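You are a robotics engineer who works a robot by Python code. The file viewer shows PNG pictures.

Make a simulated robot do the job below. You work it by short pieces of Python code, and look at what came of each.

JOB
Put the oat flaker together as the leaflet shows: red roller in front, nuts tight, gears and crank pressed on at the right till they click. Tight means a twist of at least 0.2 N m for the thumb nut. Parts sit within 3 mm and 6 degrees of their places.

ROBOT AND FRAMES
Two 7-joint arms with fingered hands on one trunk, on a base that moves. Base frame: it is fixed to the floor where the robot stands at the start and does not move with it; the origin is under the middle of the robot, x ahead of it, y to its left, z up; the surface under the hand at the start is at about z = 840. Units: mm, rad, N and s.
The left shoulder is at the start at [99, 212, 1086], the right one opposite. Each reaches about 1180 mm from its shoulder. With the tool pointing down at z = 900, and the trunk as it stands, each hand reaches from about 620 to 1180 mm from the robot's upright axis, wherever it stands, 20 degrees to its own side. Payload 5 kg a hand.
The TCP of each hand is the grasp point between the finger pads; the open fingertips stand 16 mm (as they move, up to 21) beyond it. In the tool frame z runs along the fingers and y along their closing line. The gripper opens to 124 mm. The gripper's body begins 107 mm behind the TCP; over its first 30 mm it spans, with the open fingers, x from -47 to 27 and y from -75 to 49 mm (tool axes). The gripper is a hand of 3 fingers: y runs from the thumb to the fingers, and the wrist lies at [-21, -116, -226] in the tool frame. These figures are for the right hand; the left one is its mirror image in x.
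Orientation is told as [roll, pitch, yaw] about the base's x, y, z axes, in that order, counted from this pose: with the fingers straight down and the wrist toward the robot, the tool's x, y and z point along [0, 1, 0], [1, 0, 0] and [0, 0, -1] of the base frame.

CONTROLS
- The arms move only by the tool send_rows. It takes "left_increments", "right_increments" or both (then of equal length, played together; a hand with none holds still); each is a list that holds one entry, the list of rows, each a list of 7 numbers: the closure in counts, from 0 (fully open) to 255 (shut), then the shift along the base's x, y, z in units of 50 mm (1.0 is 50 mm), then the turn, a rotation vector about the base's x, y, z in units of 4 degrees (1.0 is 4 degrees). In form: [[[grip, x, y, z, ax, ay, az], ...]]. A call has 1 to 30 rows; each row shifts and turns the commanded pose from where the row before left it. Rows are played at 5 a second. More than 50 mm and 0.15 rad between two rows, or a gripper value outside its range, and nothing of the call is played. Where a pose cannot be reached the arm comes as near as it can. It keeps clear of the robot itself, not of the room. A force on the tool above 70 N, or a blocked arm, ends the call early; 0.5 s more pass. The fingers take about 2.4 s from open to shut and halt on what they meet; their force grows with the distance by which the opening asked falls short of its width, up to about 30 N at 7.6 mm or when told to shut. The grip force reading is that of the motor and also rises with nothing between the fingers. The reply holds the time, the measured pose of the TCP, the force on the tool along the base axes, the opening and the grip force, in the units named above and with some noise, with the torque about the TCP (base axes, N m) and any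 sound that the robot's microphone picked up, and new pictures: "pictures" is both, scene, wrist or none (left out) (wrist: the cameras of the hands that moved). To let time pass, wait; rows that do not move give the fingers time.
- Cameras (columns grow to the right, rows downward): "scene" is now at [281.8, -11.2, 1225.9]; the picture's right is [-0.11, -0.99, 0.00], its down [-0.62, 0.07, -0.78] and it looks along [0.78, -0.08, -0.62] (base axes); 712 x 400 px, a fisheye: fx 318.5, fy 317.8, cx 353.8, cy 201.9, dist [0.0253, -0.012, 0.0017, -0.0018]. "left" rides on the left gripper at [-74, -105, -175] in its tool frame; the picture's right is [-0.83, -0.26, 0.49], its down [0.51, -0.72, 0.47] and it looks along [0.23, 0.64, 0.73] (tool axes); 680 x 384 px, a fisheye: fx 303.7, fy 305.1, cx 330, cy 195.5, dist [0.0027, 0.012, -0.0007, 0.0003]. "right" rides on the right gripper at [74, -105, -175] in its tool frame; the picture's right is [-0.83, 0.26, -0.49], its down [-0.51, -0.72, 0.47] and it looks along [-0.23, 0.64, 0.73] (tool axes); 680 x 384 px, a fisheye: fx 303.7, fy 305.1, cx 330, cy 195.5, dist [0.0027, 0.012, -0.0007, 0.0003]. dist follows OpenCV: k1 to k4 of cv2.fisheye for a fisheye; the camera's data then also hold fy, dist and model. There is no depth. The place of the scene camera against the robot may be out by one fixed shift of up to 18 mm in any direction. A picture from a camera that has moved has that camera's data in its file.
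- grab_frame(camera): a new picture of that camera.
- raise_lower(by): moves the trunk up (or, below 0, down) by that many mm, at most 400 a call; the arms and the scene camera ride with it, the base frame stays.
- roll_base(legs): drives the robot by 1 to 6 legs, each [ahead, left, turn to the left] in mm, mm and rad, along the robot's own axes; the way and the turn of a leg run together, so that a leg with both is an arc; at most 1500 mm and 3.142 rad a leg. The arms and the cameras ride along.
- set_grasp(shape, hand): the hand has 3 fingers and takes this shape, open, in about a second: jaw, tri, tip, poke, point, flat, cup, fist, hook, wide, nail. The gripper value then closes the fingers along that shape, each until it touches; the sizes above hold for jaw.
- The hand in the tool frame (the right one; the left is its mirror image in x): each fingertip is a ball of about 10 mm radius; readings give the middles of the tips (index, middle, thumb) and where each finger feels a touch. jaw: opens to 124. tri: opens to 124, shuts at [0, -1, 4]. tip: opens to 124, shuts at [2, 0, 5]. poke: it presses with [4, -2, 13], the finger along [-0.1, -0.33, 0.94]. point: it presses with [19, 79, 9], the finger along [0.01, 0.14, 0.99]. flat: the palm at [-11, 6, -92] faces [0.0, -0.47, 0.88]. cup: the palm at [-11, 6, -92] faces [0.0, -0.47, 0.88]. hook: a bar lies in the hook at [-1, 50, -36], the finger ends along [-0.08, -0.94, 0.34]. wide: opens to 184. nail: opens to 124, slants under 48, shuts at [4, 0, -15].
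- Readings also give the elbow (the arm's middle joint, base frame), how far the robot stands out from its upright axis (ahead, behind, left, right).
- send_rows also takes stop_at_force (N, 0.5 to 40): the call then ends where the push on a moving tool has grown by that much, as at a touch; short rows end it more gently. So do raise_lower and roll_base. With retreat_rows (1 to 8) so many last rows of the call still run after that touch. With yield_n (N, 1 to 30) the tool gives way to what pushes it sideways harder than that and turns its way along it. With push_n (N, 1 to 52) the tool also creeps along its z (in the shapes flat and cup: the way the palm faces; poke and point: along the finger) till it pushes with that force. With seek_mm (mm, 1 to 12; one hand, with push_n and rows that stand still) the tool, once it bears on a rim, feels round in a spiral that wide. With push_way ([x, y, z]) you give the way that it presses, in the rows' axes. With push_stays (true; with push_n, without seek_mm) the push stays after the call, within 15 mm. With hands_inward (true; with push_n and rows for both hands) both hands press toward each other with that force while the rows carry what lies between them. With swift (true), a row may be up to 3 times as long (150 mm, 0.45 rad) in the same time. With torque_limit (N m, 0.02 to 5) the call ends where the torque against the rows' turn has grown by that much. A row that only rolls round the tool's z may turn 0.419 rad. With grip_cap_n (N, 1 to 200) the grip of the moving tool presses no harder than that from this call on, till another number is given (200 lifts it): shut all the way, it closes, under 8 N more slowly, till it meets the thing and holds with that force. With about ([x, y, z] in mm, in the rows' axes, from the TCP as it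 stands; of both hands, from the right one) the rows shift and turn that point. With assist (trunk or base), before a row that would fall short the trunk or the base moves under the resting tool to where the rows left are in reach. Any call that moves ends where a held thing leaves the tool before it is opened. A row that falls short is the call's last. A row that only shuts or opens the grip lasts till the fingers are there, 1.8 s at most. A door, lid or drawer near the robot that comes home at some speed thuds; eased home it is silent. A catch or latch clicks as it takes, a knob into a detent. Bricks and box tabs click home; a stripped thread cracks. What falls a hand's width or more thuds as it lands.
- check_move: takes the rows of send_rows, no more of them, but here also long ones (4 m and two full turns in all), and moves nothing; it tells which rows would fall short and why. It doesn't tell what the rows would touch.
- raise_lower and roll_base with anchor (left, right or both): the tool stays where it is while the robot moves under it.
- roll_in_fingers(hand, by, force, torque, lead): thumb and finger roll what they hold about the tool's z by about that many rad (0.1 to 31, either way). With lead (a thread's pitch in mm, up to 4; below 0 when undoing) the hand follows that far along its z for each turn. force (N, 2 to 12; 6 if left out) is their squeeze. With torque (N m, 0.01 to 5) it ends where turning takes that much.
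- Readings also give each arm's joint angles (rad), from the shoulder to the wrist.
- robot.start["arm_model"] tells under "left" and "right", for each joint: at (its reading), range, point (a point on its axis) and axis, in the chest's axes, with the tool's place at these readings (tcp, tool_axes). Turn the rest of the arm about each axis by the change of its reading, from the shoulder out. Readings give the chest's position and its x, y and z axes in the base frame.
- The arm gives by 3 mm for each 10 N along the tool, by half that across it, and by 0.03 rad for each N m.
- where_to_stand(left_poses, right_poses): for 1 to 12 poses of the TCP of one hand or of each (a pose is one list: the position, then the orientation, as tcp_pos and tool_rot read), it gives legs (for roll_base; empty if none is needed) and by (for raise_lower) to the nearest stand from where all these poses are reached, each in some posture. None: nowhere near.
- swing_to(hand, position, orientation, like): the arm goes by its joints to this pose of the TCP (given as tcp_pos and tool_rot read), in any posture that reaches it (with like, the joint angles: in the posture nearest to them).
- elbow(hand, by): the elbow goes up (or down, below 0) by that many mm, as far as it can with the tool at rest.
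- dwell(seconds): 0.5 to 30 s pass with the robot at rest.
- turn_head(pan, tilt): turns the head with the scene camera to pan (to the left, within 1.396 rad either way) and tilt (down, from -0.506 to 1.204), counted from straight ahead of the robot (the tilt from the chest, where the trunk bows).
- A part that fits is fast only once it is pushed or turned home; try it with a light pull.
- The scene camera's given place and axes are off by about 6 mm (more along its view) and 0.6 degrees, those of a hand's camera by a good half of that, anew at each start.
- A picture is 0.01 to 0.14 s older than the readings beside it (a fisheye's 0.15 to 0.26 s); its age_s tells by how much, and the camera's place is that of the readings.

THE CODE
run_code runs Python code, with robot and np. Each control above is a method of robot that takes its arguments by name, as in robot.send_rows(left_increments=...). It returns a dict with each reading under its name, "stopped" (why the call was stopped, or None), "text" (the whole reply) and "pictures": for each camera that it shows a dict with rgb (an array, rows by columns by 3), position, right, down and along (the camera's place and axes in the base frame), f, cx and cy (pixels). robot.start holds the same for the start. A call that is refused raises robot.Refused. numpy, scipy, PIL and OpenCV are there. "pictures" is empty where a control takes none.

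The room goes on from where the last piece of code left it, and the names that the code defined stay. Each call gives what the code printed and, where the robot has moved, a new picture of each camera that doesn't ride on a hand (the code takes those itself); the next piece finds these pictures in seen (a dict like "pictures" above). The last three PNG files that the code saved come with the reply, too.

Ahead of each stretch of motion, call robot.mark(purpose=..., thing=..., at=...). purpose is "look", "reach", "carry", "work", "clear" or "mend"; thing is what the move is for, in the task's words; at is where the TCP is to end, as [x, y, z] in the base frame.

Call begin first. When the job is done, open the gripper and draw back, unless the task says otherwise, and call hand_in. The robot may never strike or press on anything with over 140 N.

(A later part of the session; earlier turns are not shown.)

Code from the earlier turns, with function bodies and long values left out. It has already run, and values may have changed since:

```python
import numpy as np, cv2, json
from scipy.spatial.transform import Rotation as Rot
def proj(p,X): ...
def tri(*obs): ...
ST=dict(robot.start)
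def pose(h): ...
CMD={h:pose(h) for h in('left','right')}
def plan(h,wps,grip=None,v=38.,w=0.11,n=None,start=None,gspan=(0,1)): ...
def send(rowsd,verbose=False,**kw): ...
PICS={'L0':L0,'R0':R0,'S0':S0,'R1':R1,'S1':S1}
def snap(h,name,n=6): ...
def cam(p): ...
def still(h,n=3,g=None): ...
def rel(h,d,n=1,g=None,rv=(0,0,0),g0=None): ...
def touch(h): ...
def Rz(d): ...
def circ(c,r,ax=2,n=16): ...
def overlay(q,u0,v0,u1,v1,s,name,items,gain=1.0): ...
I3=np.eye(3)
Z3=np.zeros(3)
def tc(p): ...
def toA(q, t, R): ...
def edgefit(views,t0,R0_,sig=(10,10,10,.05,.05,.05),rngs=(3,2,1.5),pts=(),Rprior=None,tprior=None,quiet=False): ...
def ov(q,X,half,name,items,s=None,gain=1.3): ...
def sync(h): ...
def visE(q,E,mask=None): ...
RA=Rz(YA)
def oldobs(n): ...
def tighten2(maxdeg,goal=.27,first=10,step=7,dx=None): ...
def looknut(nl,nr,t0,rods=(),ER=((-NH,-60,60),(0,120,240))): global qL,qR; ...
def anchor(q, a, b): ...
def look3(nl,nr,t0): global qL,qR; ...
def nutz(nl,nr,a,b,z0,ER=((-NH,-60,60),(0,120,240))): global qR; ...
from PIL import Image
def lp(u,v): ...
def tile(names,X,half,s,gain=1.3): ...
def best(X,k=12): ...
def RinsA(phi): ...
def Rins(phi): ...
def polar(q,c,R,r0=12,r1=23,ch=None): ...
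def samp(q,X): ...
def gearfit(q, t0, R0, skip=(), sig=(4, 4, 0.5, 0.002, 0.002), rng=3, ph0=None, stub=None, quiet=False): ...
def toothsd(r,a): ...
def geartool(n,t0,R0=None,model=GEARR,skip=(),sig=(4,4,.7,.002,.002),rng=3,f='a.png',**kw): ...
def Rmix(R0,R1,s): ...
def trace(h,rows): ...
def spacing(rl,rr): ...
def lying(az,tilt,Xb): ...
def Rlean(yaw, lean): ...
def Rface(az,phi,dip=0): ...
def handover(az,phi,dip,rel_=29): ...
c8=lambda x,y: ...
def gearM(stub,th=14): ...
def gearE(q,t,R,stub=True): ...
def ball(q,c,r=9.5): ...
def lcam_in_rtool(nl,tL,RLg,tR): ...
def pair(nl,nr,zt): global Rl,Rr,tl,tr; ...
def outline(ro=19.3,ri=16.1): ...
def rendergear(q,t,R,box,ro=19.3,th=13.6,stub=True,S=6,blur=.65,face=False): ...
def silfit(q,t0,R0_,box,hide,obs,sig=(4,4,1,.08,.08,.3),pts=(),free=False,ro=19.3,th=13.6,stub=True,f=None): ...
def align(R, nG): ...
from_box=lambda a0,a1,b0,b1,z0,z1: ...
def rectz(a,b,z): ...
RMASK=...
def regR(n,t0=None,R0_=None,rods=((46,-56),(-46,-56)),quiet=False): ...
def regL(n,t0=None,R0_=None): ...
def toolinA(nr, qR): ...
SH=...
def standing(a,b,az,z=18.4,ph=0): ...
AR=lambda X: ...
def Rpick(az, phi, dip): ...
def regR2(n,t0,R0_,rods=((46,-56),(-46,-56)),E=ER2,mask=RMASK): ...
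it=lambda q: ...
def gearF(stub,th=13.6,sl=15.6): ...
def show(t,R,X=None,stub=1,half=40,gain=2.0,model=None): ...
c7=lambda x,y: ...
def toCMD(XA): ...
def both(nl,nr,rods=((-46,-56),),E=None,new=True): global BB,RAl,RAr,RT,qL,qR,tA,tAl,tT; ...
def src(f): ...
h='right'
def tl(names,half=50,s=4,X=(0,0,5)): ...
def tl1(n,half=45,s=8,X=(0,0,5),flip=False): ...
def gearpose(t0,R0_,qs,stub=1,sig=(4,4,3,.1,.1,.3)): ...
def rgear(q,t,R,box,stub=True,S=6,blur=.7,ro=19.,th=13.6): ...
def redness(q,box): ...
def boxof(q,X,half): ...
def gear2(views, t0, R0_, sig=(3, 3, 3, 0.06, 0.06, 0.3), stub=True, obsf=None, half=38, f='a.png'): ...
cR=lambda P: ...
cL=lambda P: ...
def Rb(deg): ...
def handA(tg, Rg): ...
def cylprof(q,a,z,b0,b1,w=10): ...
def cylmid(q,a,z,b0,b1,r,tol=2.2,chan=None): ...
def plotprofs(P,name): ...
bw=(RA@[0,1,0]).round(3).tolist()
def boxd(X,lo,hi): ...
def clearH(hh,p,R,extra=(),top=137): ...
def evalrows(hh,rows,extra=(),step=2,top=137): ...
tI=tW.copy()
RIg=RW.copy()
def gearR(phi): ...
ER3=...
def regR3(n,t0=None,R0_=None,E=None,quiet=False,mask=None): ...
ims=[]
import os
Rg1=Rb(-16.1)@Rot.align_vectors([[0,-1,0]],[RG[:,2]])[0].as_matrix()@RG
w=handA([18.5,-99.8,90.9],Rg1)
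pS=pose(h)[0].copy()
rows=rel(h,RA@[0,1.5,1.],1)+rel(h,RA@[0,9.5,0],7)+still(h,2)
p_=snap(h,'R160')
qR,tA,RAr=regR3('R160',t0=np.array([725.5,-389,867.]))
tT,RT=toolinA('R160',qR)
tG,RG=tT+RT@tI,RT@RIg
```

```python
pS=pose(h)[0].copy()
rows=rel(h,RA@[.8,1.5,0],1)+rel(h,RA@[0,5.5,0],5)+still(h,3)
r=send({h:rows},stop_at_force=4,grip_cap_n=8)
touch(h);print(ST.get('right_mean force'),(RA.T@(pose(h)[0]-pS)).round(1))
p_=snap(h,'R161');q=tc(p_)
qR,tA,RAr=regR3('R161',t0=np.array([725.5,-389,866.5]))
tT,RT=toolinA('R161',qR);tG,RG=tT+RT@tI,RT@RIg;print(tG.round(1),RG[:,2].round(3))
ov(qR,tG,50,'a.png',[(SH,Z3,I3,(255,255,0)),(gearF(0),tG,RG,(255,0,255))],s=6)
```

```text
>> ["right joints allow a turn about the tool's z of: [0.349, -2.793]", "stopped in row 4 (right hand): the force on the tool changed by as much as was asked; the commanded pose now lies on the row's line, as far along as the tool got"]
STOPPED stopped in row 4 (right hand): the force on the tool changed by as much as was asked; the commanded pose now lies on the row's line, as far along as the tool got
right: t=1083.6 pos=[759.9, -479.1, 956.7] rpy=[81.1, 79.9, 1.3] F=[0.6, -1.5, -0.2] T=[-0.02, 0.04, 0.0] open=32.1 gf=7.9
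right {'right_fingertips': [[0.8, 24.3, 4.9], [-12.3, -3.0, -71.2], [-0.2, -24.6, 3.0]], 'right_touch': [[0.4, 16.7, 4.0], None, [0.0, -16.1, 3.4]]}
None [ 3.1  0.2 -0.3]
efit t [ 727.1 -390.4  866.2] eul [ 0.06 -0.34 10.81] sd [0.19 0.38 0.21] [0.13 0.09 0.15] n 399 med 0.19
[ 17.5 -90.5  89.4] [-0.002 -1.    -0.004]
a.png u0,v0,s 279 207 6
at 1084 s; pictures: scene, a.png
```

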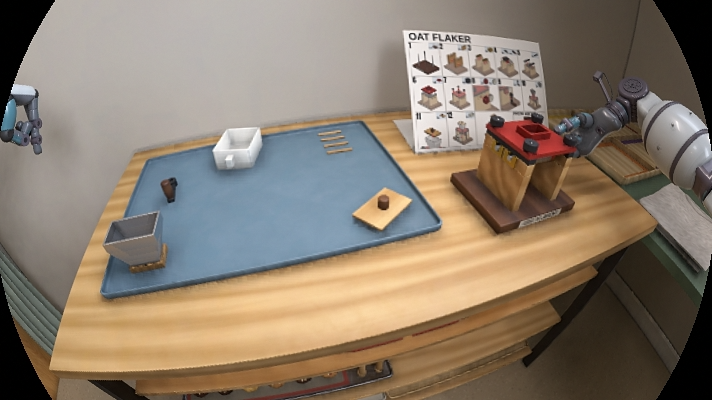

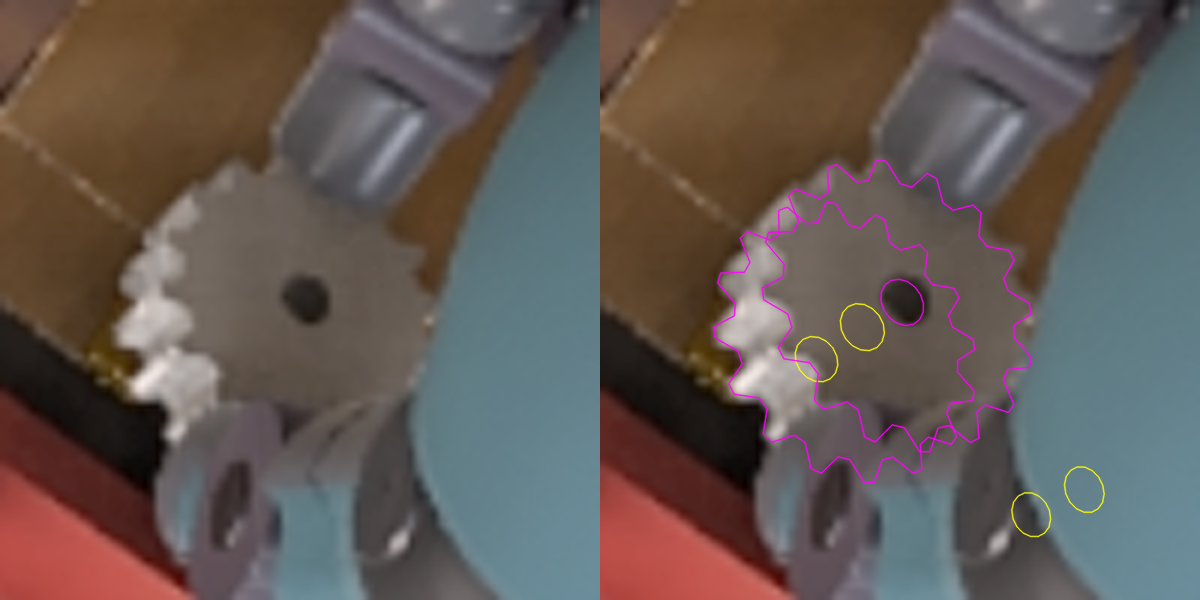

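```python
v_=tG-qR['position'];X=tG+v_*(-96.8-tG[1])/v_[1];print(X.round(1))
d=np.array([18.5,-96.8,90.9])-X
pS=pose(h)[0].copy()
rows=rel(h,RA@[0,-1.5,0],1)+rel(h,RA@d,3)+rel(h,RA@[0,7.5,0],6)+still(h,2)
r=send({h:rows},stop_at_force=3,grip_cap_n=8)
touch(h);print(ST.get('right_mean force'),(RA.T@(pose(h)[0]-pS)).round(1))
p_=snap(h,'R162');q=tc(p_)
qR,tA,RAr=regR3('R162',t0=np.array([725.5,-389,866.5]))
tT,RT=toolinA('R162',qR);tG,RG=tT+RT@tI,RT@RIg;print(tG.round(1),RG[:,2].round(3))
ov(qR,tG,50,'a.png',[(SH,Z3,I3,(255,255,0)),(gearF(0),tG,RG,(255,0,255))],s=6)
```

```text
[ 19.3 -96.8  93.8]
  >> ["right joints allow a turn about the tool's z of: [0.349, -2.793]", "stopped in row 7 (right hand): the force on the tool changed by as much as was asked; the commanded pose now lies on the row's line, as far along as the tool got"]
STOPPED stopped in row 7 (right hand): the force on the tool changed by as much as was asked; the commanded pose now lies on the row's line, as far along as the tool got
right: t=1085.5 pos=[757.9, -479.2, 953.4] rpy=[81.6, 79.8, 1.8] F=[-0.2, -1.2, 0.5] T=[0.03, 0.03, -0.03] open=32.3 gf=7.9
right {'right_fingertips': [[2.2, 24.4, 4.5], [-12.3, -3.0, -71.2], [0.4, -26.4, 3.0]], 'right_touch': [[0.1, 16.0, 4.7], None, [0.2, -17.3, 3.1]]}
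None [-2.   0.3 -3.3]
efit t [ 725.7 -391.6  866.1] eul [ 0.04 -0.35 10.9 ] sd [0.19 0.39 0.2 ] [0.13 0.09 0.15] n 409 med 0.15
[ 17.1 -90.3  87.2] [-0.003 -1.    -0.007]
a.png u0,v0,s 279 207 6
at 1085 s; pictures: scene, a.png
```

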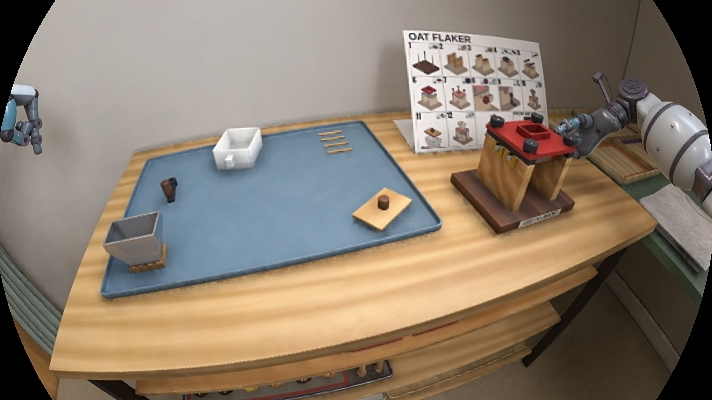

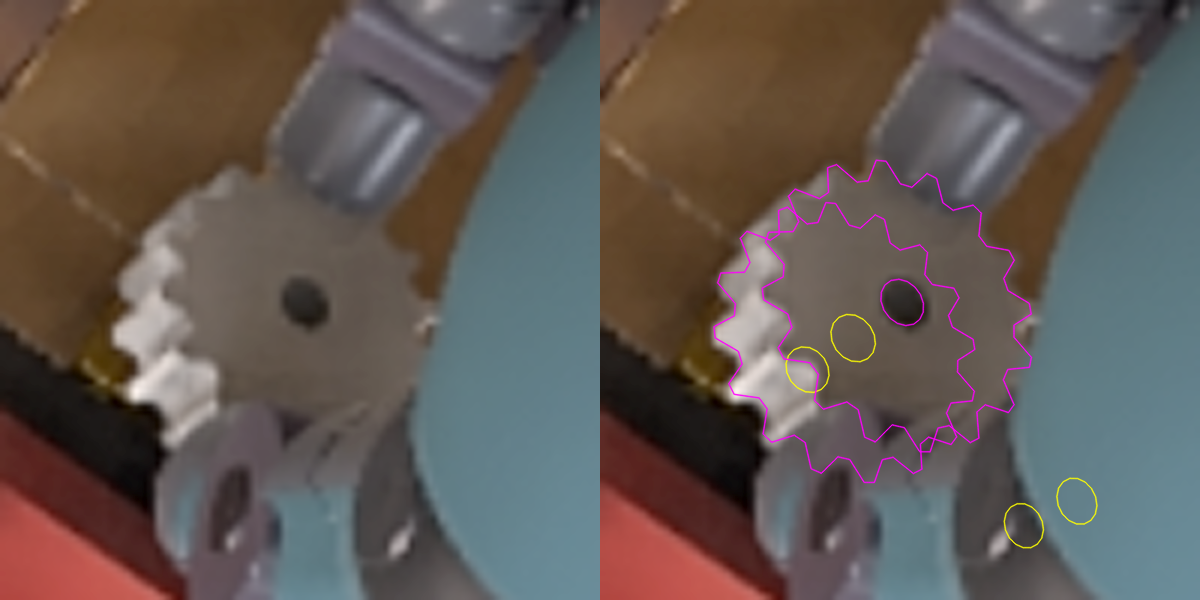

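```python
def regD(n,t0,E=ER3,sy=.3):
    qq=cam(n);q=toA(qq,t0,RA)
    t,R=edgefit([(qq,visE(q,E,RMASK))],t0,RA,sig=(4,sy,4,.006,.006,.008),rngs=(3,2,1.5));return toA(qq,t,R),t,R
v_=tG-qR['position'];dA=v_*(-96.8-tG[1])/v_[1]
NUT=sum([circ((a,b,135.0),12.3,n=16) for a in(-46,46) for b in(-56,)],[])
qR,tA2,RAr=regD('R162',tA-RA@dA)
tT,RT=toolinA('R162',qR);tG,RG=tT+RT@tI,RT@RIg;print(tG.round(1),RG[:,2].round(3))
overlay(qR,200,120,440,384,4,'a.png',[(visE(qR,ER3,RMASK),Z3,I3,(0,255,0)),(SH,Z3,I3,(255,255,0)),(gearF(0),tG,RG,(255,0,255)),(gearF(1),*standing(-18,-83.3,-90,90.9,-1.5),(0,255,255)),(sum([circ((a,b,135.5),12.3) for a in(-46,46) for b in(-56,56)],[]),Z3,I3,(0,255,0))],1.3)
overlay(qR,200,120,440,384,4,'b.png',[],1.3)
```

```text
efit t [ 724.7 -386.   865.3] eul [ 0.91 -0.63 10.78] sd [0.22 0.28 0.2 ] [0.11 0.09 0.16] n 390 med 0.3
[ 17.6 -94.6  89.4] [-0.001 -1.     0.009]
at 1085 s; pictures: a.png, b.png
```

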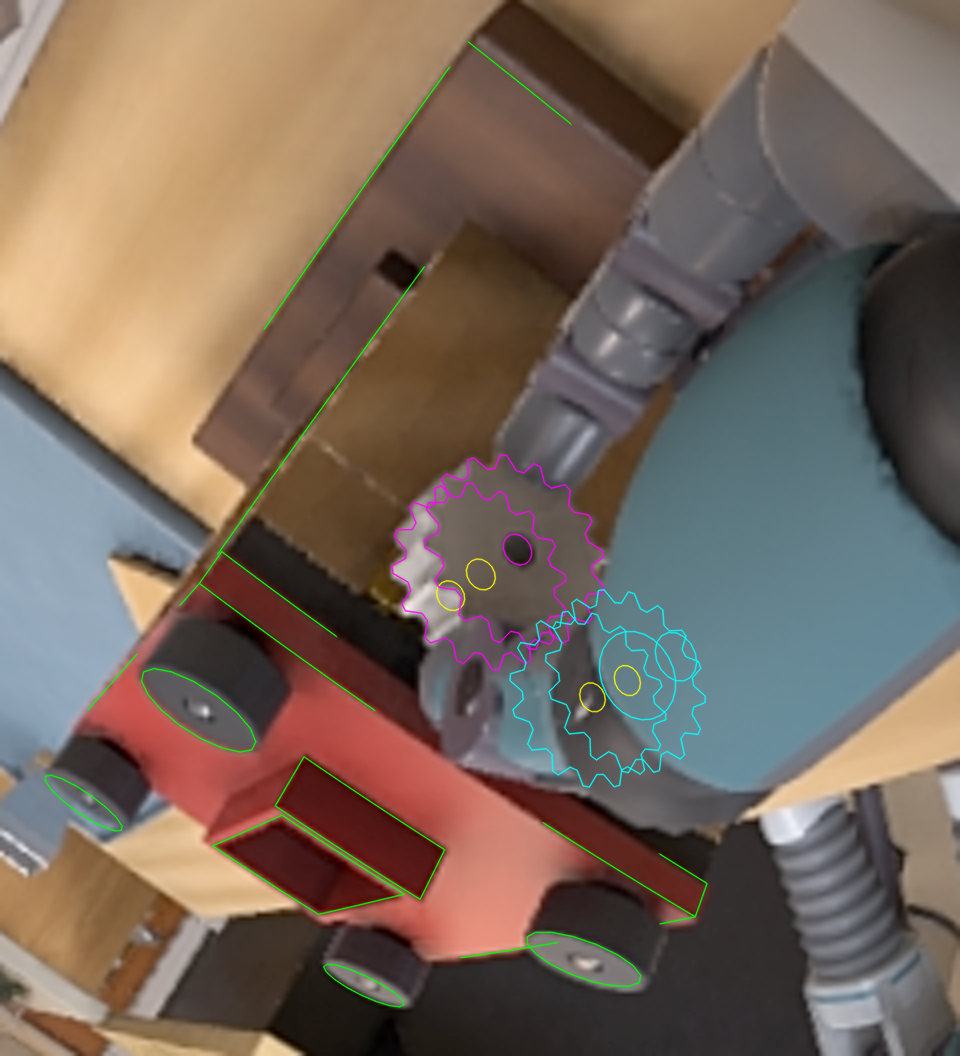

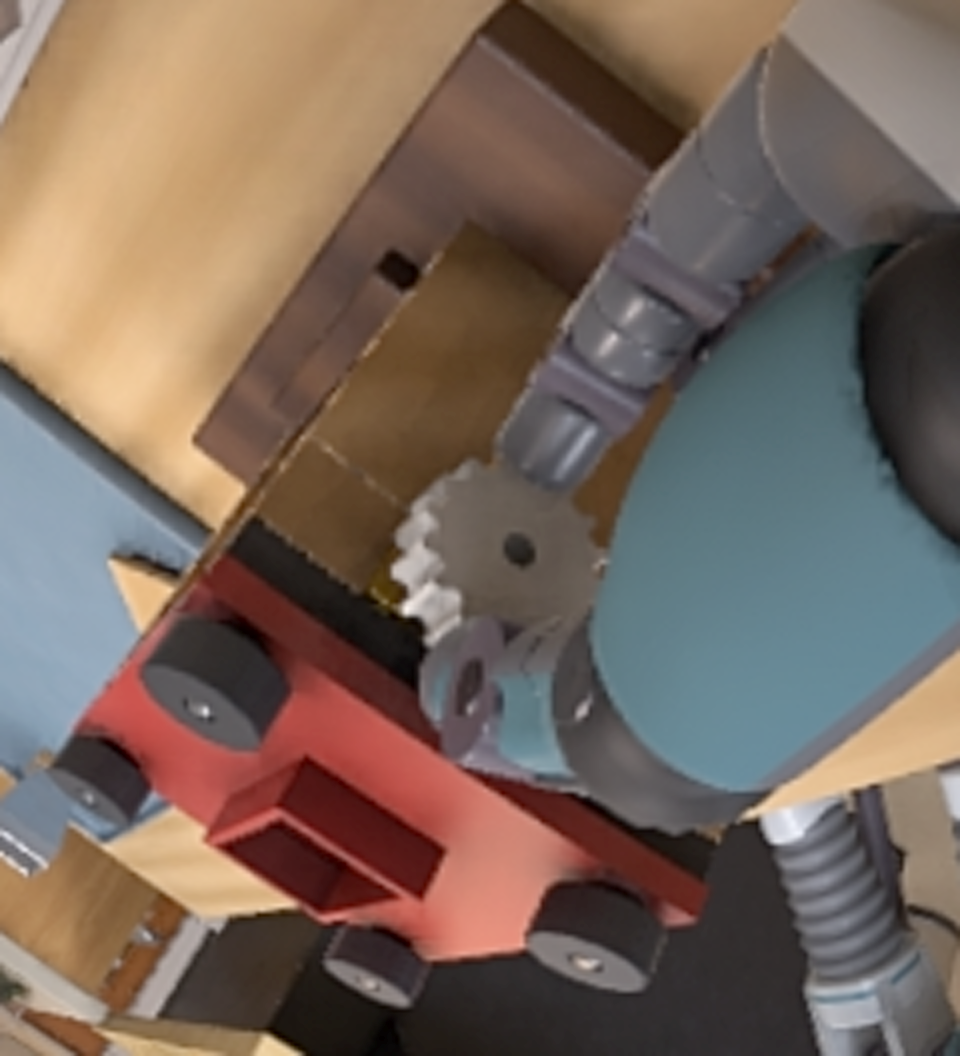

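```python
pS=pose(h)[0].copy()
r=send({h:still(h,6)},push_n=8,push_way=bw,seek_mm=4,grip_cap_n=8)
touch(h);print(ST.get('right_mean force'),(RA.T@(pose(h)[0]-pS)).round(1))
p_=snap(h,'R163');q=tc(p_)
qR,tA,RAr=regR3('R163',t0=np.array([725.5,-389,866.5]))
tT,RT=toolinA('R163',qR);tG,RG=tT+RT@tI,RT@RIg;print(tG.round(1),RG[:,2].round(3))
ov(qR,tG,50,'a.png',[(SH,Z3,I3,(255,255,0)),(gearF(0),tG,RG,(255,0,255))],s=6)
```

```text
>> ["right joints allow a turn about the tool's z of: [0.524, -2.967]", 'the right tool went since the first touch: [-0.2, 2.5, 1.2]', 'heard: snap', 'stopped in row 6 (right hand): it sank and bears again, or is held from two sides; the commanded pose is now the measured one']
STOPPED stopped in row 6 (right hand): it sank and bears again, or is held from two sides; the commanded pose is now the measured one
right: t=1088.9 pos=[757.4, -467.0, 955.6] rpy=[82.4, 79.8, 2.4] F=[-0.2, -2.0, -0.9] T=[0.06, 0.02, 0.05] open=25.5 gf=7.9
right {'right_fingertips': [[2.0, 19.7, 5.2], [-12.3, -3.0, -71.2], [1.2, -22.7, 2.3]], 'right_touch': [[1.6, 16.3, 5.6], None, [1.3, -17.1, 3.4]]}
[-0.34, -3.45, 1.37] [ 1.9 12.1  2.2]
efit t [ 725.3 -390.9  866.4] eul [ 0.03 -0.42 10.94] sd [0.18 0.36 0.19] [0.13 0.08 0.14] n 379 med 0.18
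[ 17.2 -77.6  88.2] [-0.006 -1.    -0.008]
a.png u0,v0,s 279 207 6
at 1090 s; pictures: scene, a.png
```

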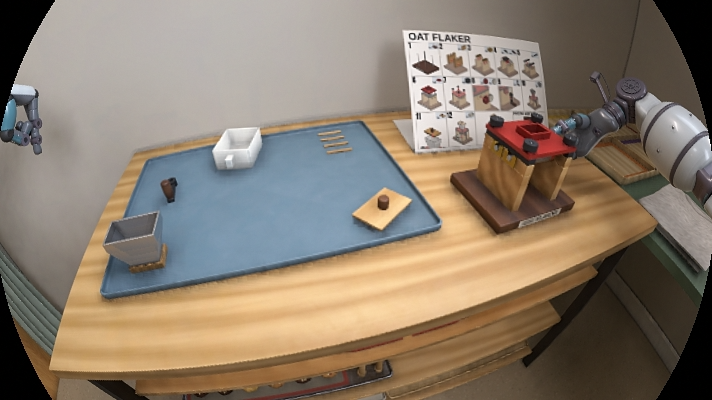

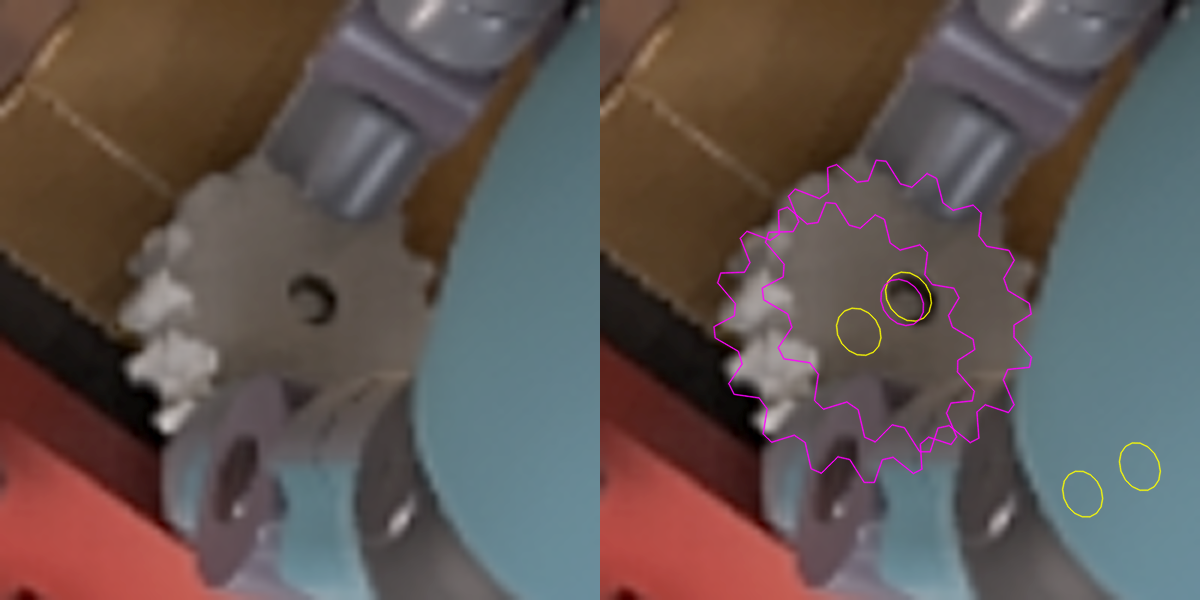

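```python
robot.mark(purpose='work',thing='white gear (light pull)',at=(CMD[h][0]+RA@[0,-5,0]).round().tolist())
pS=pose(h)[0].copy()
r=send({h:rel(h,RA@[0,-5.5,0],4)+still(h,3)},grip_cap_n=8)
touch(h);print(ST.get('right_mean force'),(RA.T@(pose(h)[0]-pS)).round(1))
p_=snap(h,'R164')
qR,tA,RAr=regR3('R164',t0=np.array([725.5,-390,866.5]))
tT,RT=toolinA('R164',qR);tG,RG=tT+RT@tI,RT@RIg;print(tG.round(1),RG[:,2].round(3))
ov(qR,tG,50,'a.png',[(SH,Z3,I3,(255,255,0))],s=6)
```

```text
DEV right [-2.   4.2  0.5] 0.004
  >> ["right joints allow a turn about the tool's z of: [0.524, -2.793]"]
right: t=1091.0 pos=[756.5, -468.2, 956.1] rpy=[81.8, 79.8, 1.9] F=[-1.8, 4.0, -0.6] T=[-0.01, 0.04, 0.01] open=25.2 gf=8.0
right {'right_fingertips': [[2.0, 19.7, 5.2], [-12.3, -3.0, -71.2], [0.0, -22.0, 3.4]], 'right_touch': [[1.9, 16.4, 4.8], None, [-0.4, -16.4, 3.2]]}
[-1.84, 4.24, -0.52] [-1.1 -1.   0.5]
efit t [ 726.1 -391.   866. ] eul [ 0.02 -0.47 10.9 ] sd [0.18 0.37 0.19] [0.13 0.09 0.14] n 379 med 0.18
[ 17.3 -79.4  88.4] [-0.005 -1.    -0.007]
a.png u0,v0,s 279 207 6
at 1091 s; pictures: scene, a.png
```

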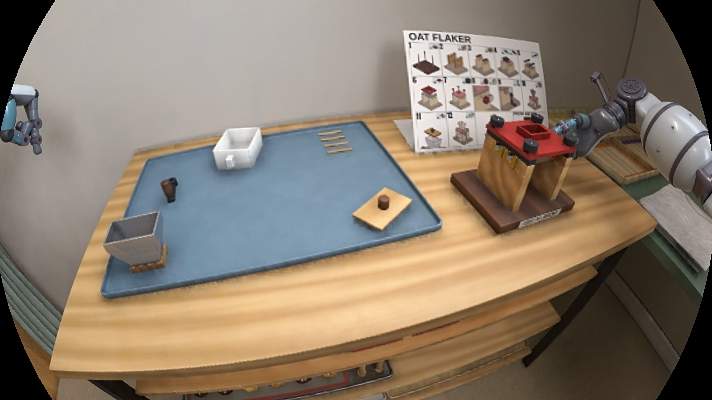

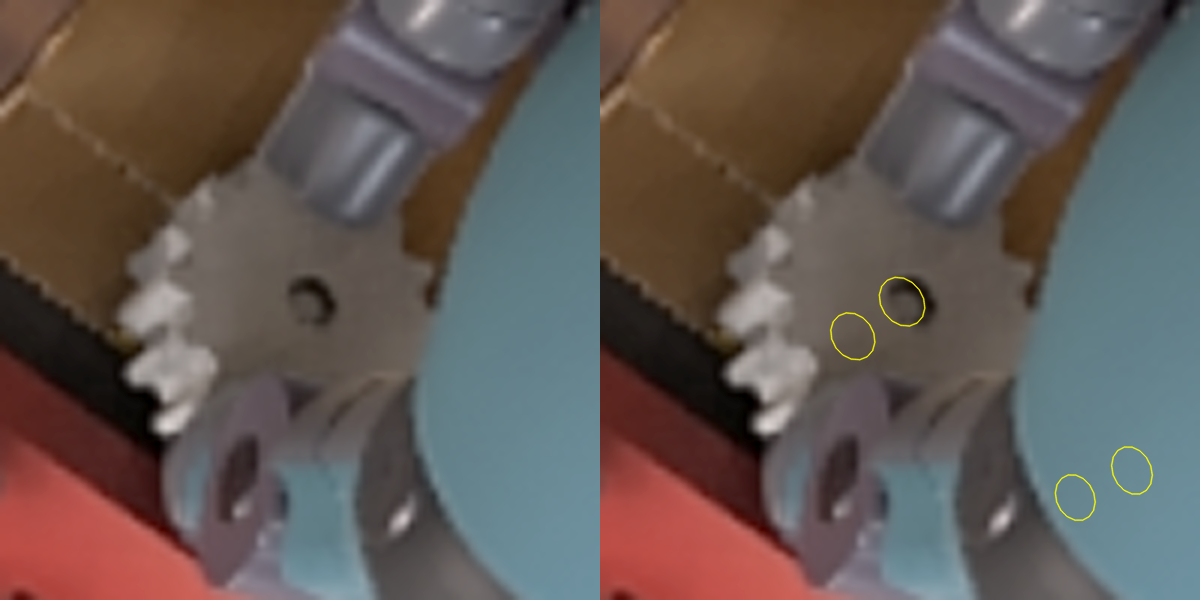

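```python
Xc=np.array([818,330,862.])
cands=[]
for k,p in PICS.items():
    if p['name'] in('left','right') and p.get('st',{}).get('t',0)>600:
        q=cam(k);u,v=proj(q,Xc);d=np.linalg.norm(q['position']-Xc)
        if 80<u<600 and 20<v<370 and d<480 and (Xc-q['position'])@q['along']>0:cands.append((round(d),k,round(u),round(v)))
print(sorted(cands))
names=[c[1] for c in sorted(cands)][:8]
T_=tile(names,Xc,50,4,1.6)
while len(T_)%4:T_.append(T_[0]*0)
Image.fromarray(np.vstack([np.hstack(T_[i:i+4]) for i in range(0,len(T_),4)])).save('a.png')
```

```text
[(180, 'L85', 497, 272), (180, '_t', 497, 272), (183, 'R99', 199, 314), (184, 'L84', 498, 269), (187, 'R98', 202, 316), (202, 'L86', 499, 280), (207, 'R100', 194, 318), (209, 'L75', 412, 190), (230, 'L83', 492, 288), (249, 'R97', 187, 319), (264, 'L74', 422, 227), (273, 'R156', 440, 354), (274, 'R155', 440, 353), (279, 'R154', 433, 353), (286, 'R157', 418, 355), (317, 'R153', 395, 356), (370, 'L104', 97, 325), (422, 'L97', 432, 215), (432, 'R101', 144, 195), (439, 'L150', 518, 157), (450, 'L99', 184, 183), (459, 'L100', 195, 193), (475, 'L98', 211, 194)]
at 1091 s; pictures: a.png
```

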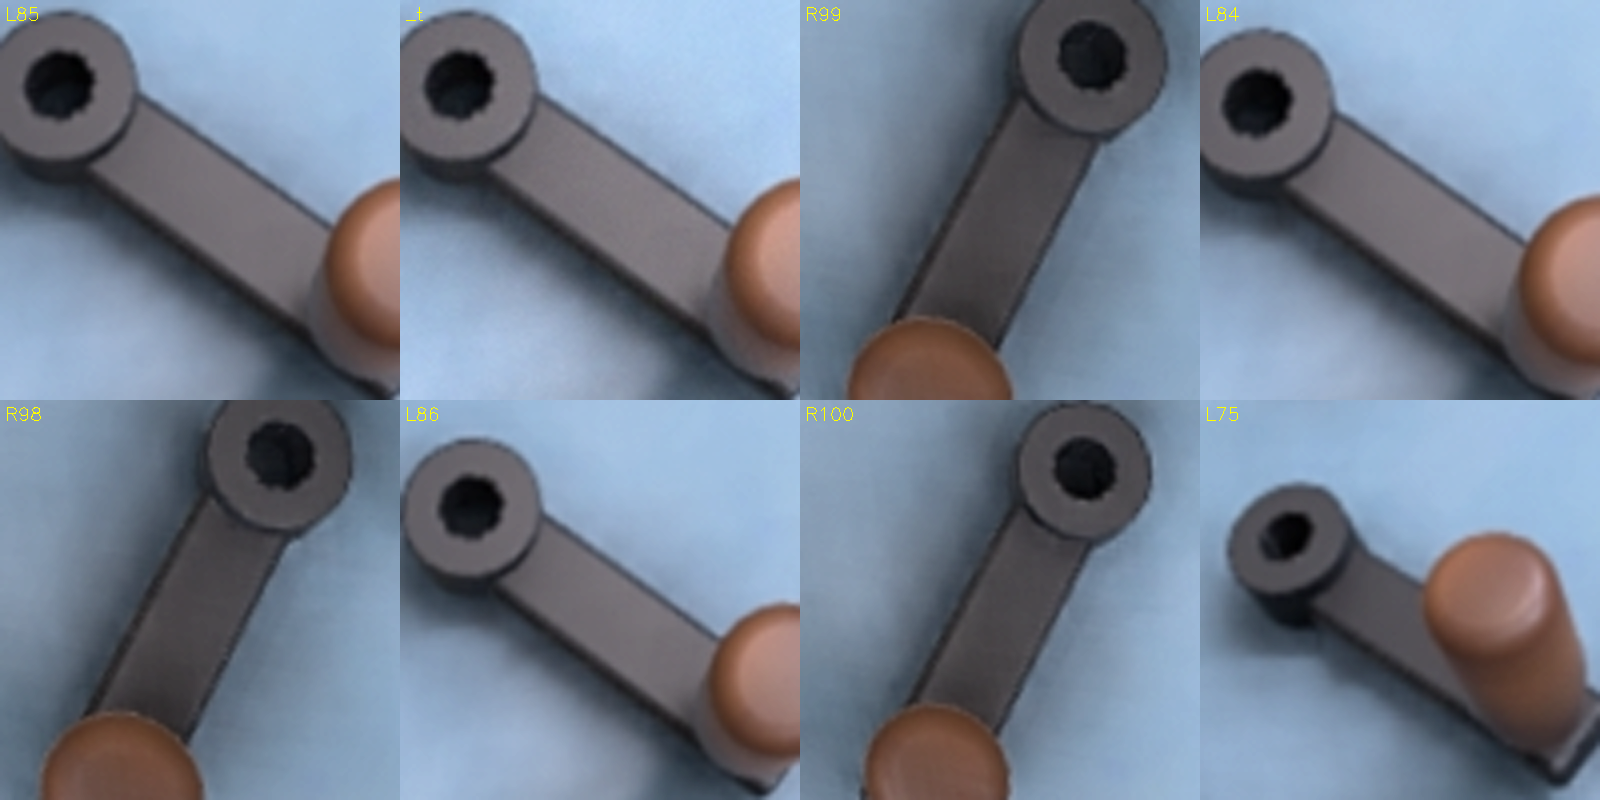

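```python
T_=tile(['L75','L74','R156','R153'],Xc,55,7,1.6)
Image.fromarray(np.vstack([np.hstack(T_[:2]),np.hstack(T_[2:])])).save('a.png')
T_=tile(['L104','L97','R101','L150','L99','L100'],Xc,36,8,1.6)
Image.fromarray(np.vstack([np.hstack(T_[:3]),np.hstack(T_[3:])])).save('b.png');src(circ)
```

```text
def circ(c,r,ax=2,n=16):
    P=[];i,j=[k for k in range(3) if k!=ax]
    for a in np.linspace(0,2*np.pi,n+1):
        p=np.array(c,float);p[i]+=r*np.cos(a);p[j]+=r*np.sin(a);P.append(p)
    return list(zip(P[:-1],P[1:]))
at 1091 s; pictures: a.png, b.png
```

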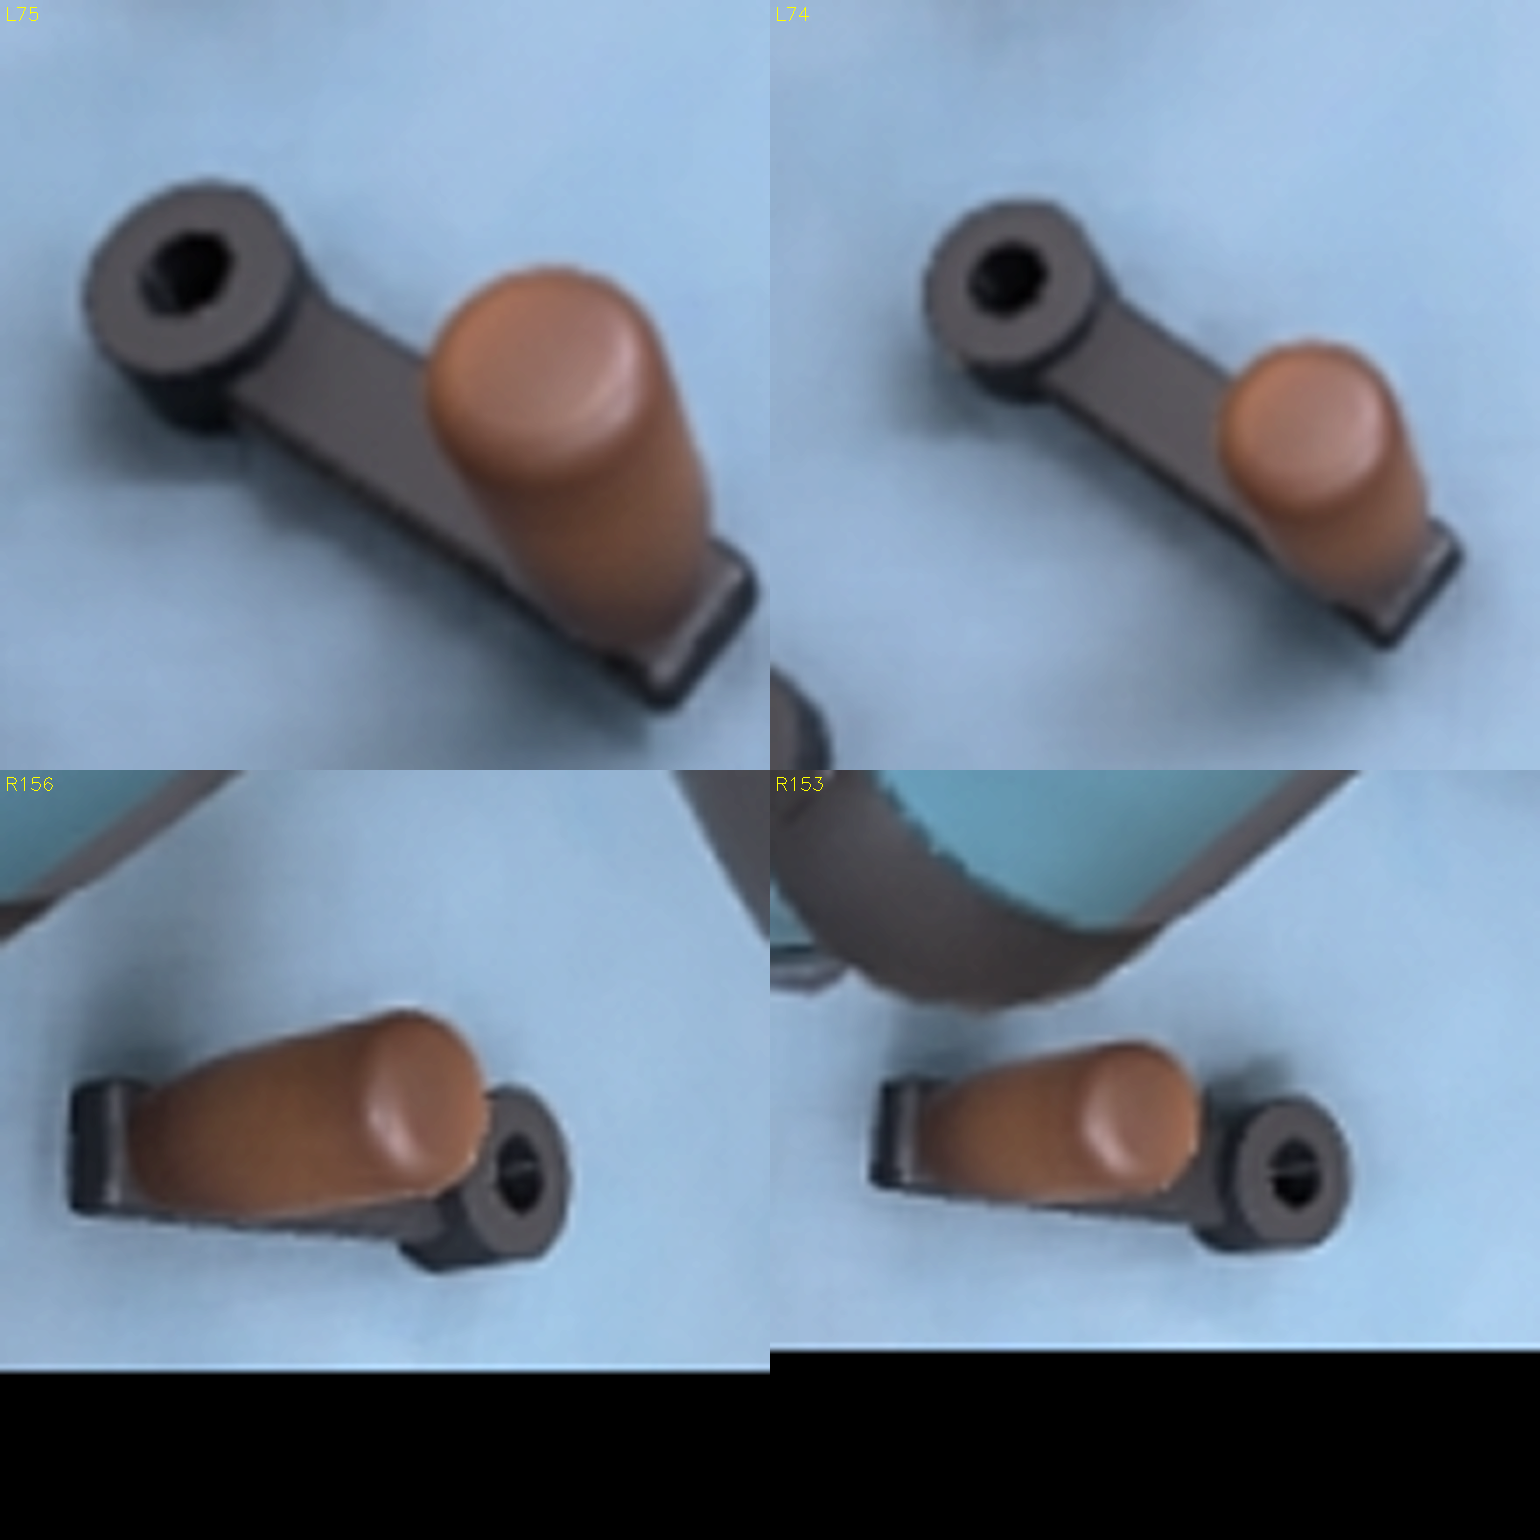

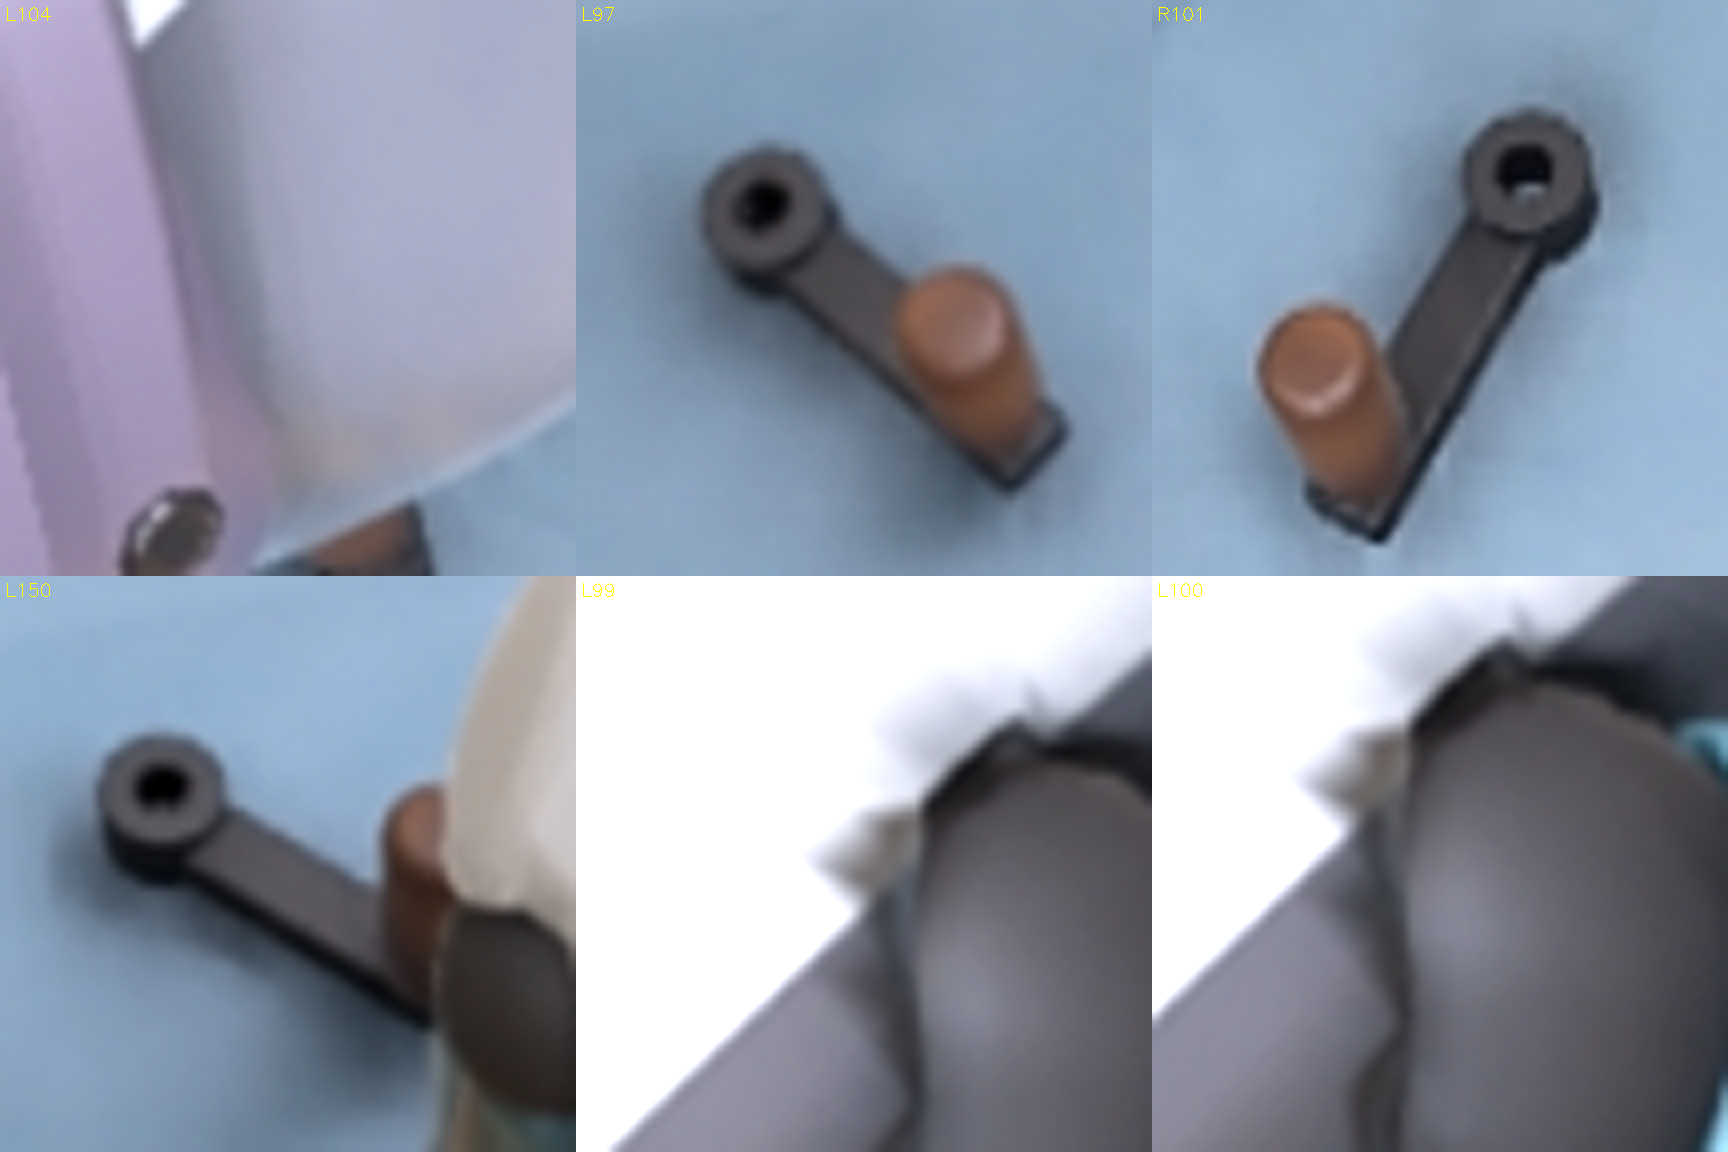

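```python
def tp(n,half,s,x,y,X=Xc):
    q=cam(n);u,v=proj(q,np.array(X,float));return (q,int(u-half)+(x+.5)/s-.5,int(v-half)+(y+.5)/s-.5)
hub=tri(tp('L75',55,7,188,273),tp('L74',55,7,1008-770,279),tp('R156',55,7,521,1175-770),tp('R153',55,7,1294-770,1174-770),tp('L97',36,8,763-576,204),tp('R101',36,8,1525-1152,171),tp('L150',36,8,162,787-576),tp('R99',50,4,1093-800,56),tp('L85',50,4,59,85))
knob=tri(tp('L75',55,7,540,362),tp('L74',55,7,1308-770,418),tp('R156',55,7,428,1100-770),tp('R153',55,7,1145-770,1115-770),tp('L97',36,8,955-576,318),tp('R101',36,8,1313-1152,358))
print(hub,knob)
e1=tri(tp('L75',55,7,660,712),tp('L74',55,7,1387-770,648),tp('R156',55,7,72,1080-770),tp('R153',55,7,876-770,1078-770),tp('L97',36,8,1010-576,492),tp('R101',36,8,1305-1152,500))
e2=tri(tp('L75',55,7,759,598),tp('L74',55,7,1465-770,553),tp('R156',55,7,70,1212-770),tp('R153',55,7,871-770,1186-770),tp('L97',36,8,1068-576,430),tp('R101',36,8,1381-1152,543))
print(e1,e2)
def crankM(hh=14.,L=57,kt=33.,z1=-4.,z0=-10.,w=7.5,Le=66):
    # origin: hub's top centre; x toward the knob; z outward
    E=circ((0,0,0),12,n=24)+circ((0,0,0),5.2)+circ((0,0,-hh),12,n=24)+circ((L,0,kt),8)+circ((L,0,kt-4),10)+circ((L,0,z1),8)
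    for z in(z1,z0):E+=[((10,w,z),(Le,w,z)),((10,-w,z),(Le,-w,z)),((Le,w,z),(Le,-w,z))]
    return E
d=knob[0]-hub[0];az=np.degrees(np.arctan2(d[1],d[0]));print(az,np.hypot(d[0],d[1]),d[2])
ims=[]
for n in('L75','R156','R101','L150'):
    q=cam(n);u,v=proj(q,Xc);hf=50 if n in('L75','R156') else 35;v=min(v,383-hf)
    overlay(q,int(u-hf),int(v-hf),int(u-hf)+2*hf,int(v-hf)+2*hf,350//hf,'_1.png',[(crankM(),hub[0],Rz(az),(0,255,0))],1.5);ims.append(np.array(Image.open('_1.png')))
os.remove('_1.png');Image.fromarray(np.vstack([np.hstack(ims[:2]),np.hstack(ims[2:])])).save('a.png')
```

```text
(array([844.41714159, 338.24266782, 861.98749878]), [1.6, 0.7, 1.0, 1.0, 1.0, 1.2, 1.8, 1.3, 1.5]) (array([789.21289813, 320.57625055, 893.87909348]), [1.8, 1.3, 0.8, 0.2, 0.7, 0.9])
(array([778.03937339, 325.38360773, 849.23191602]), [2.2, 1.5, 1.2, 1.4, 0.9, 1.1]) (array([782.96354356, 311.10683222, 848.35322711]), [1.7, 1.5, 0.4, 0.5, 1.1, 1.0])
-162.25433101079142 57.96214967806595 31.89159469918411
at 1091 s; pictures: a.png
```

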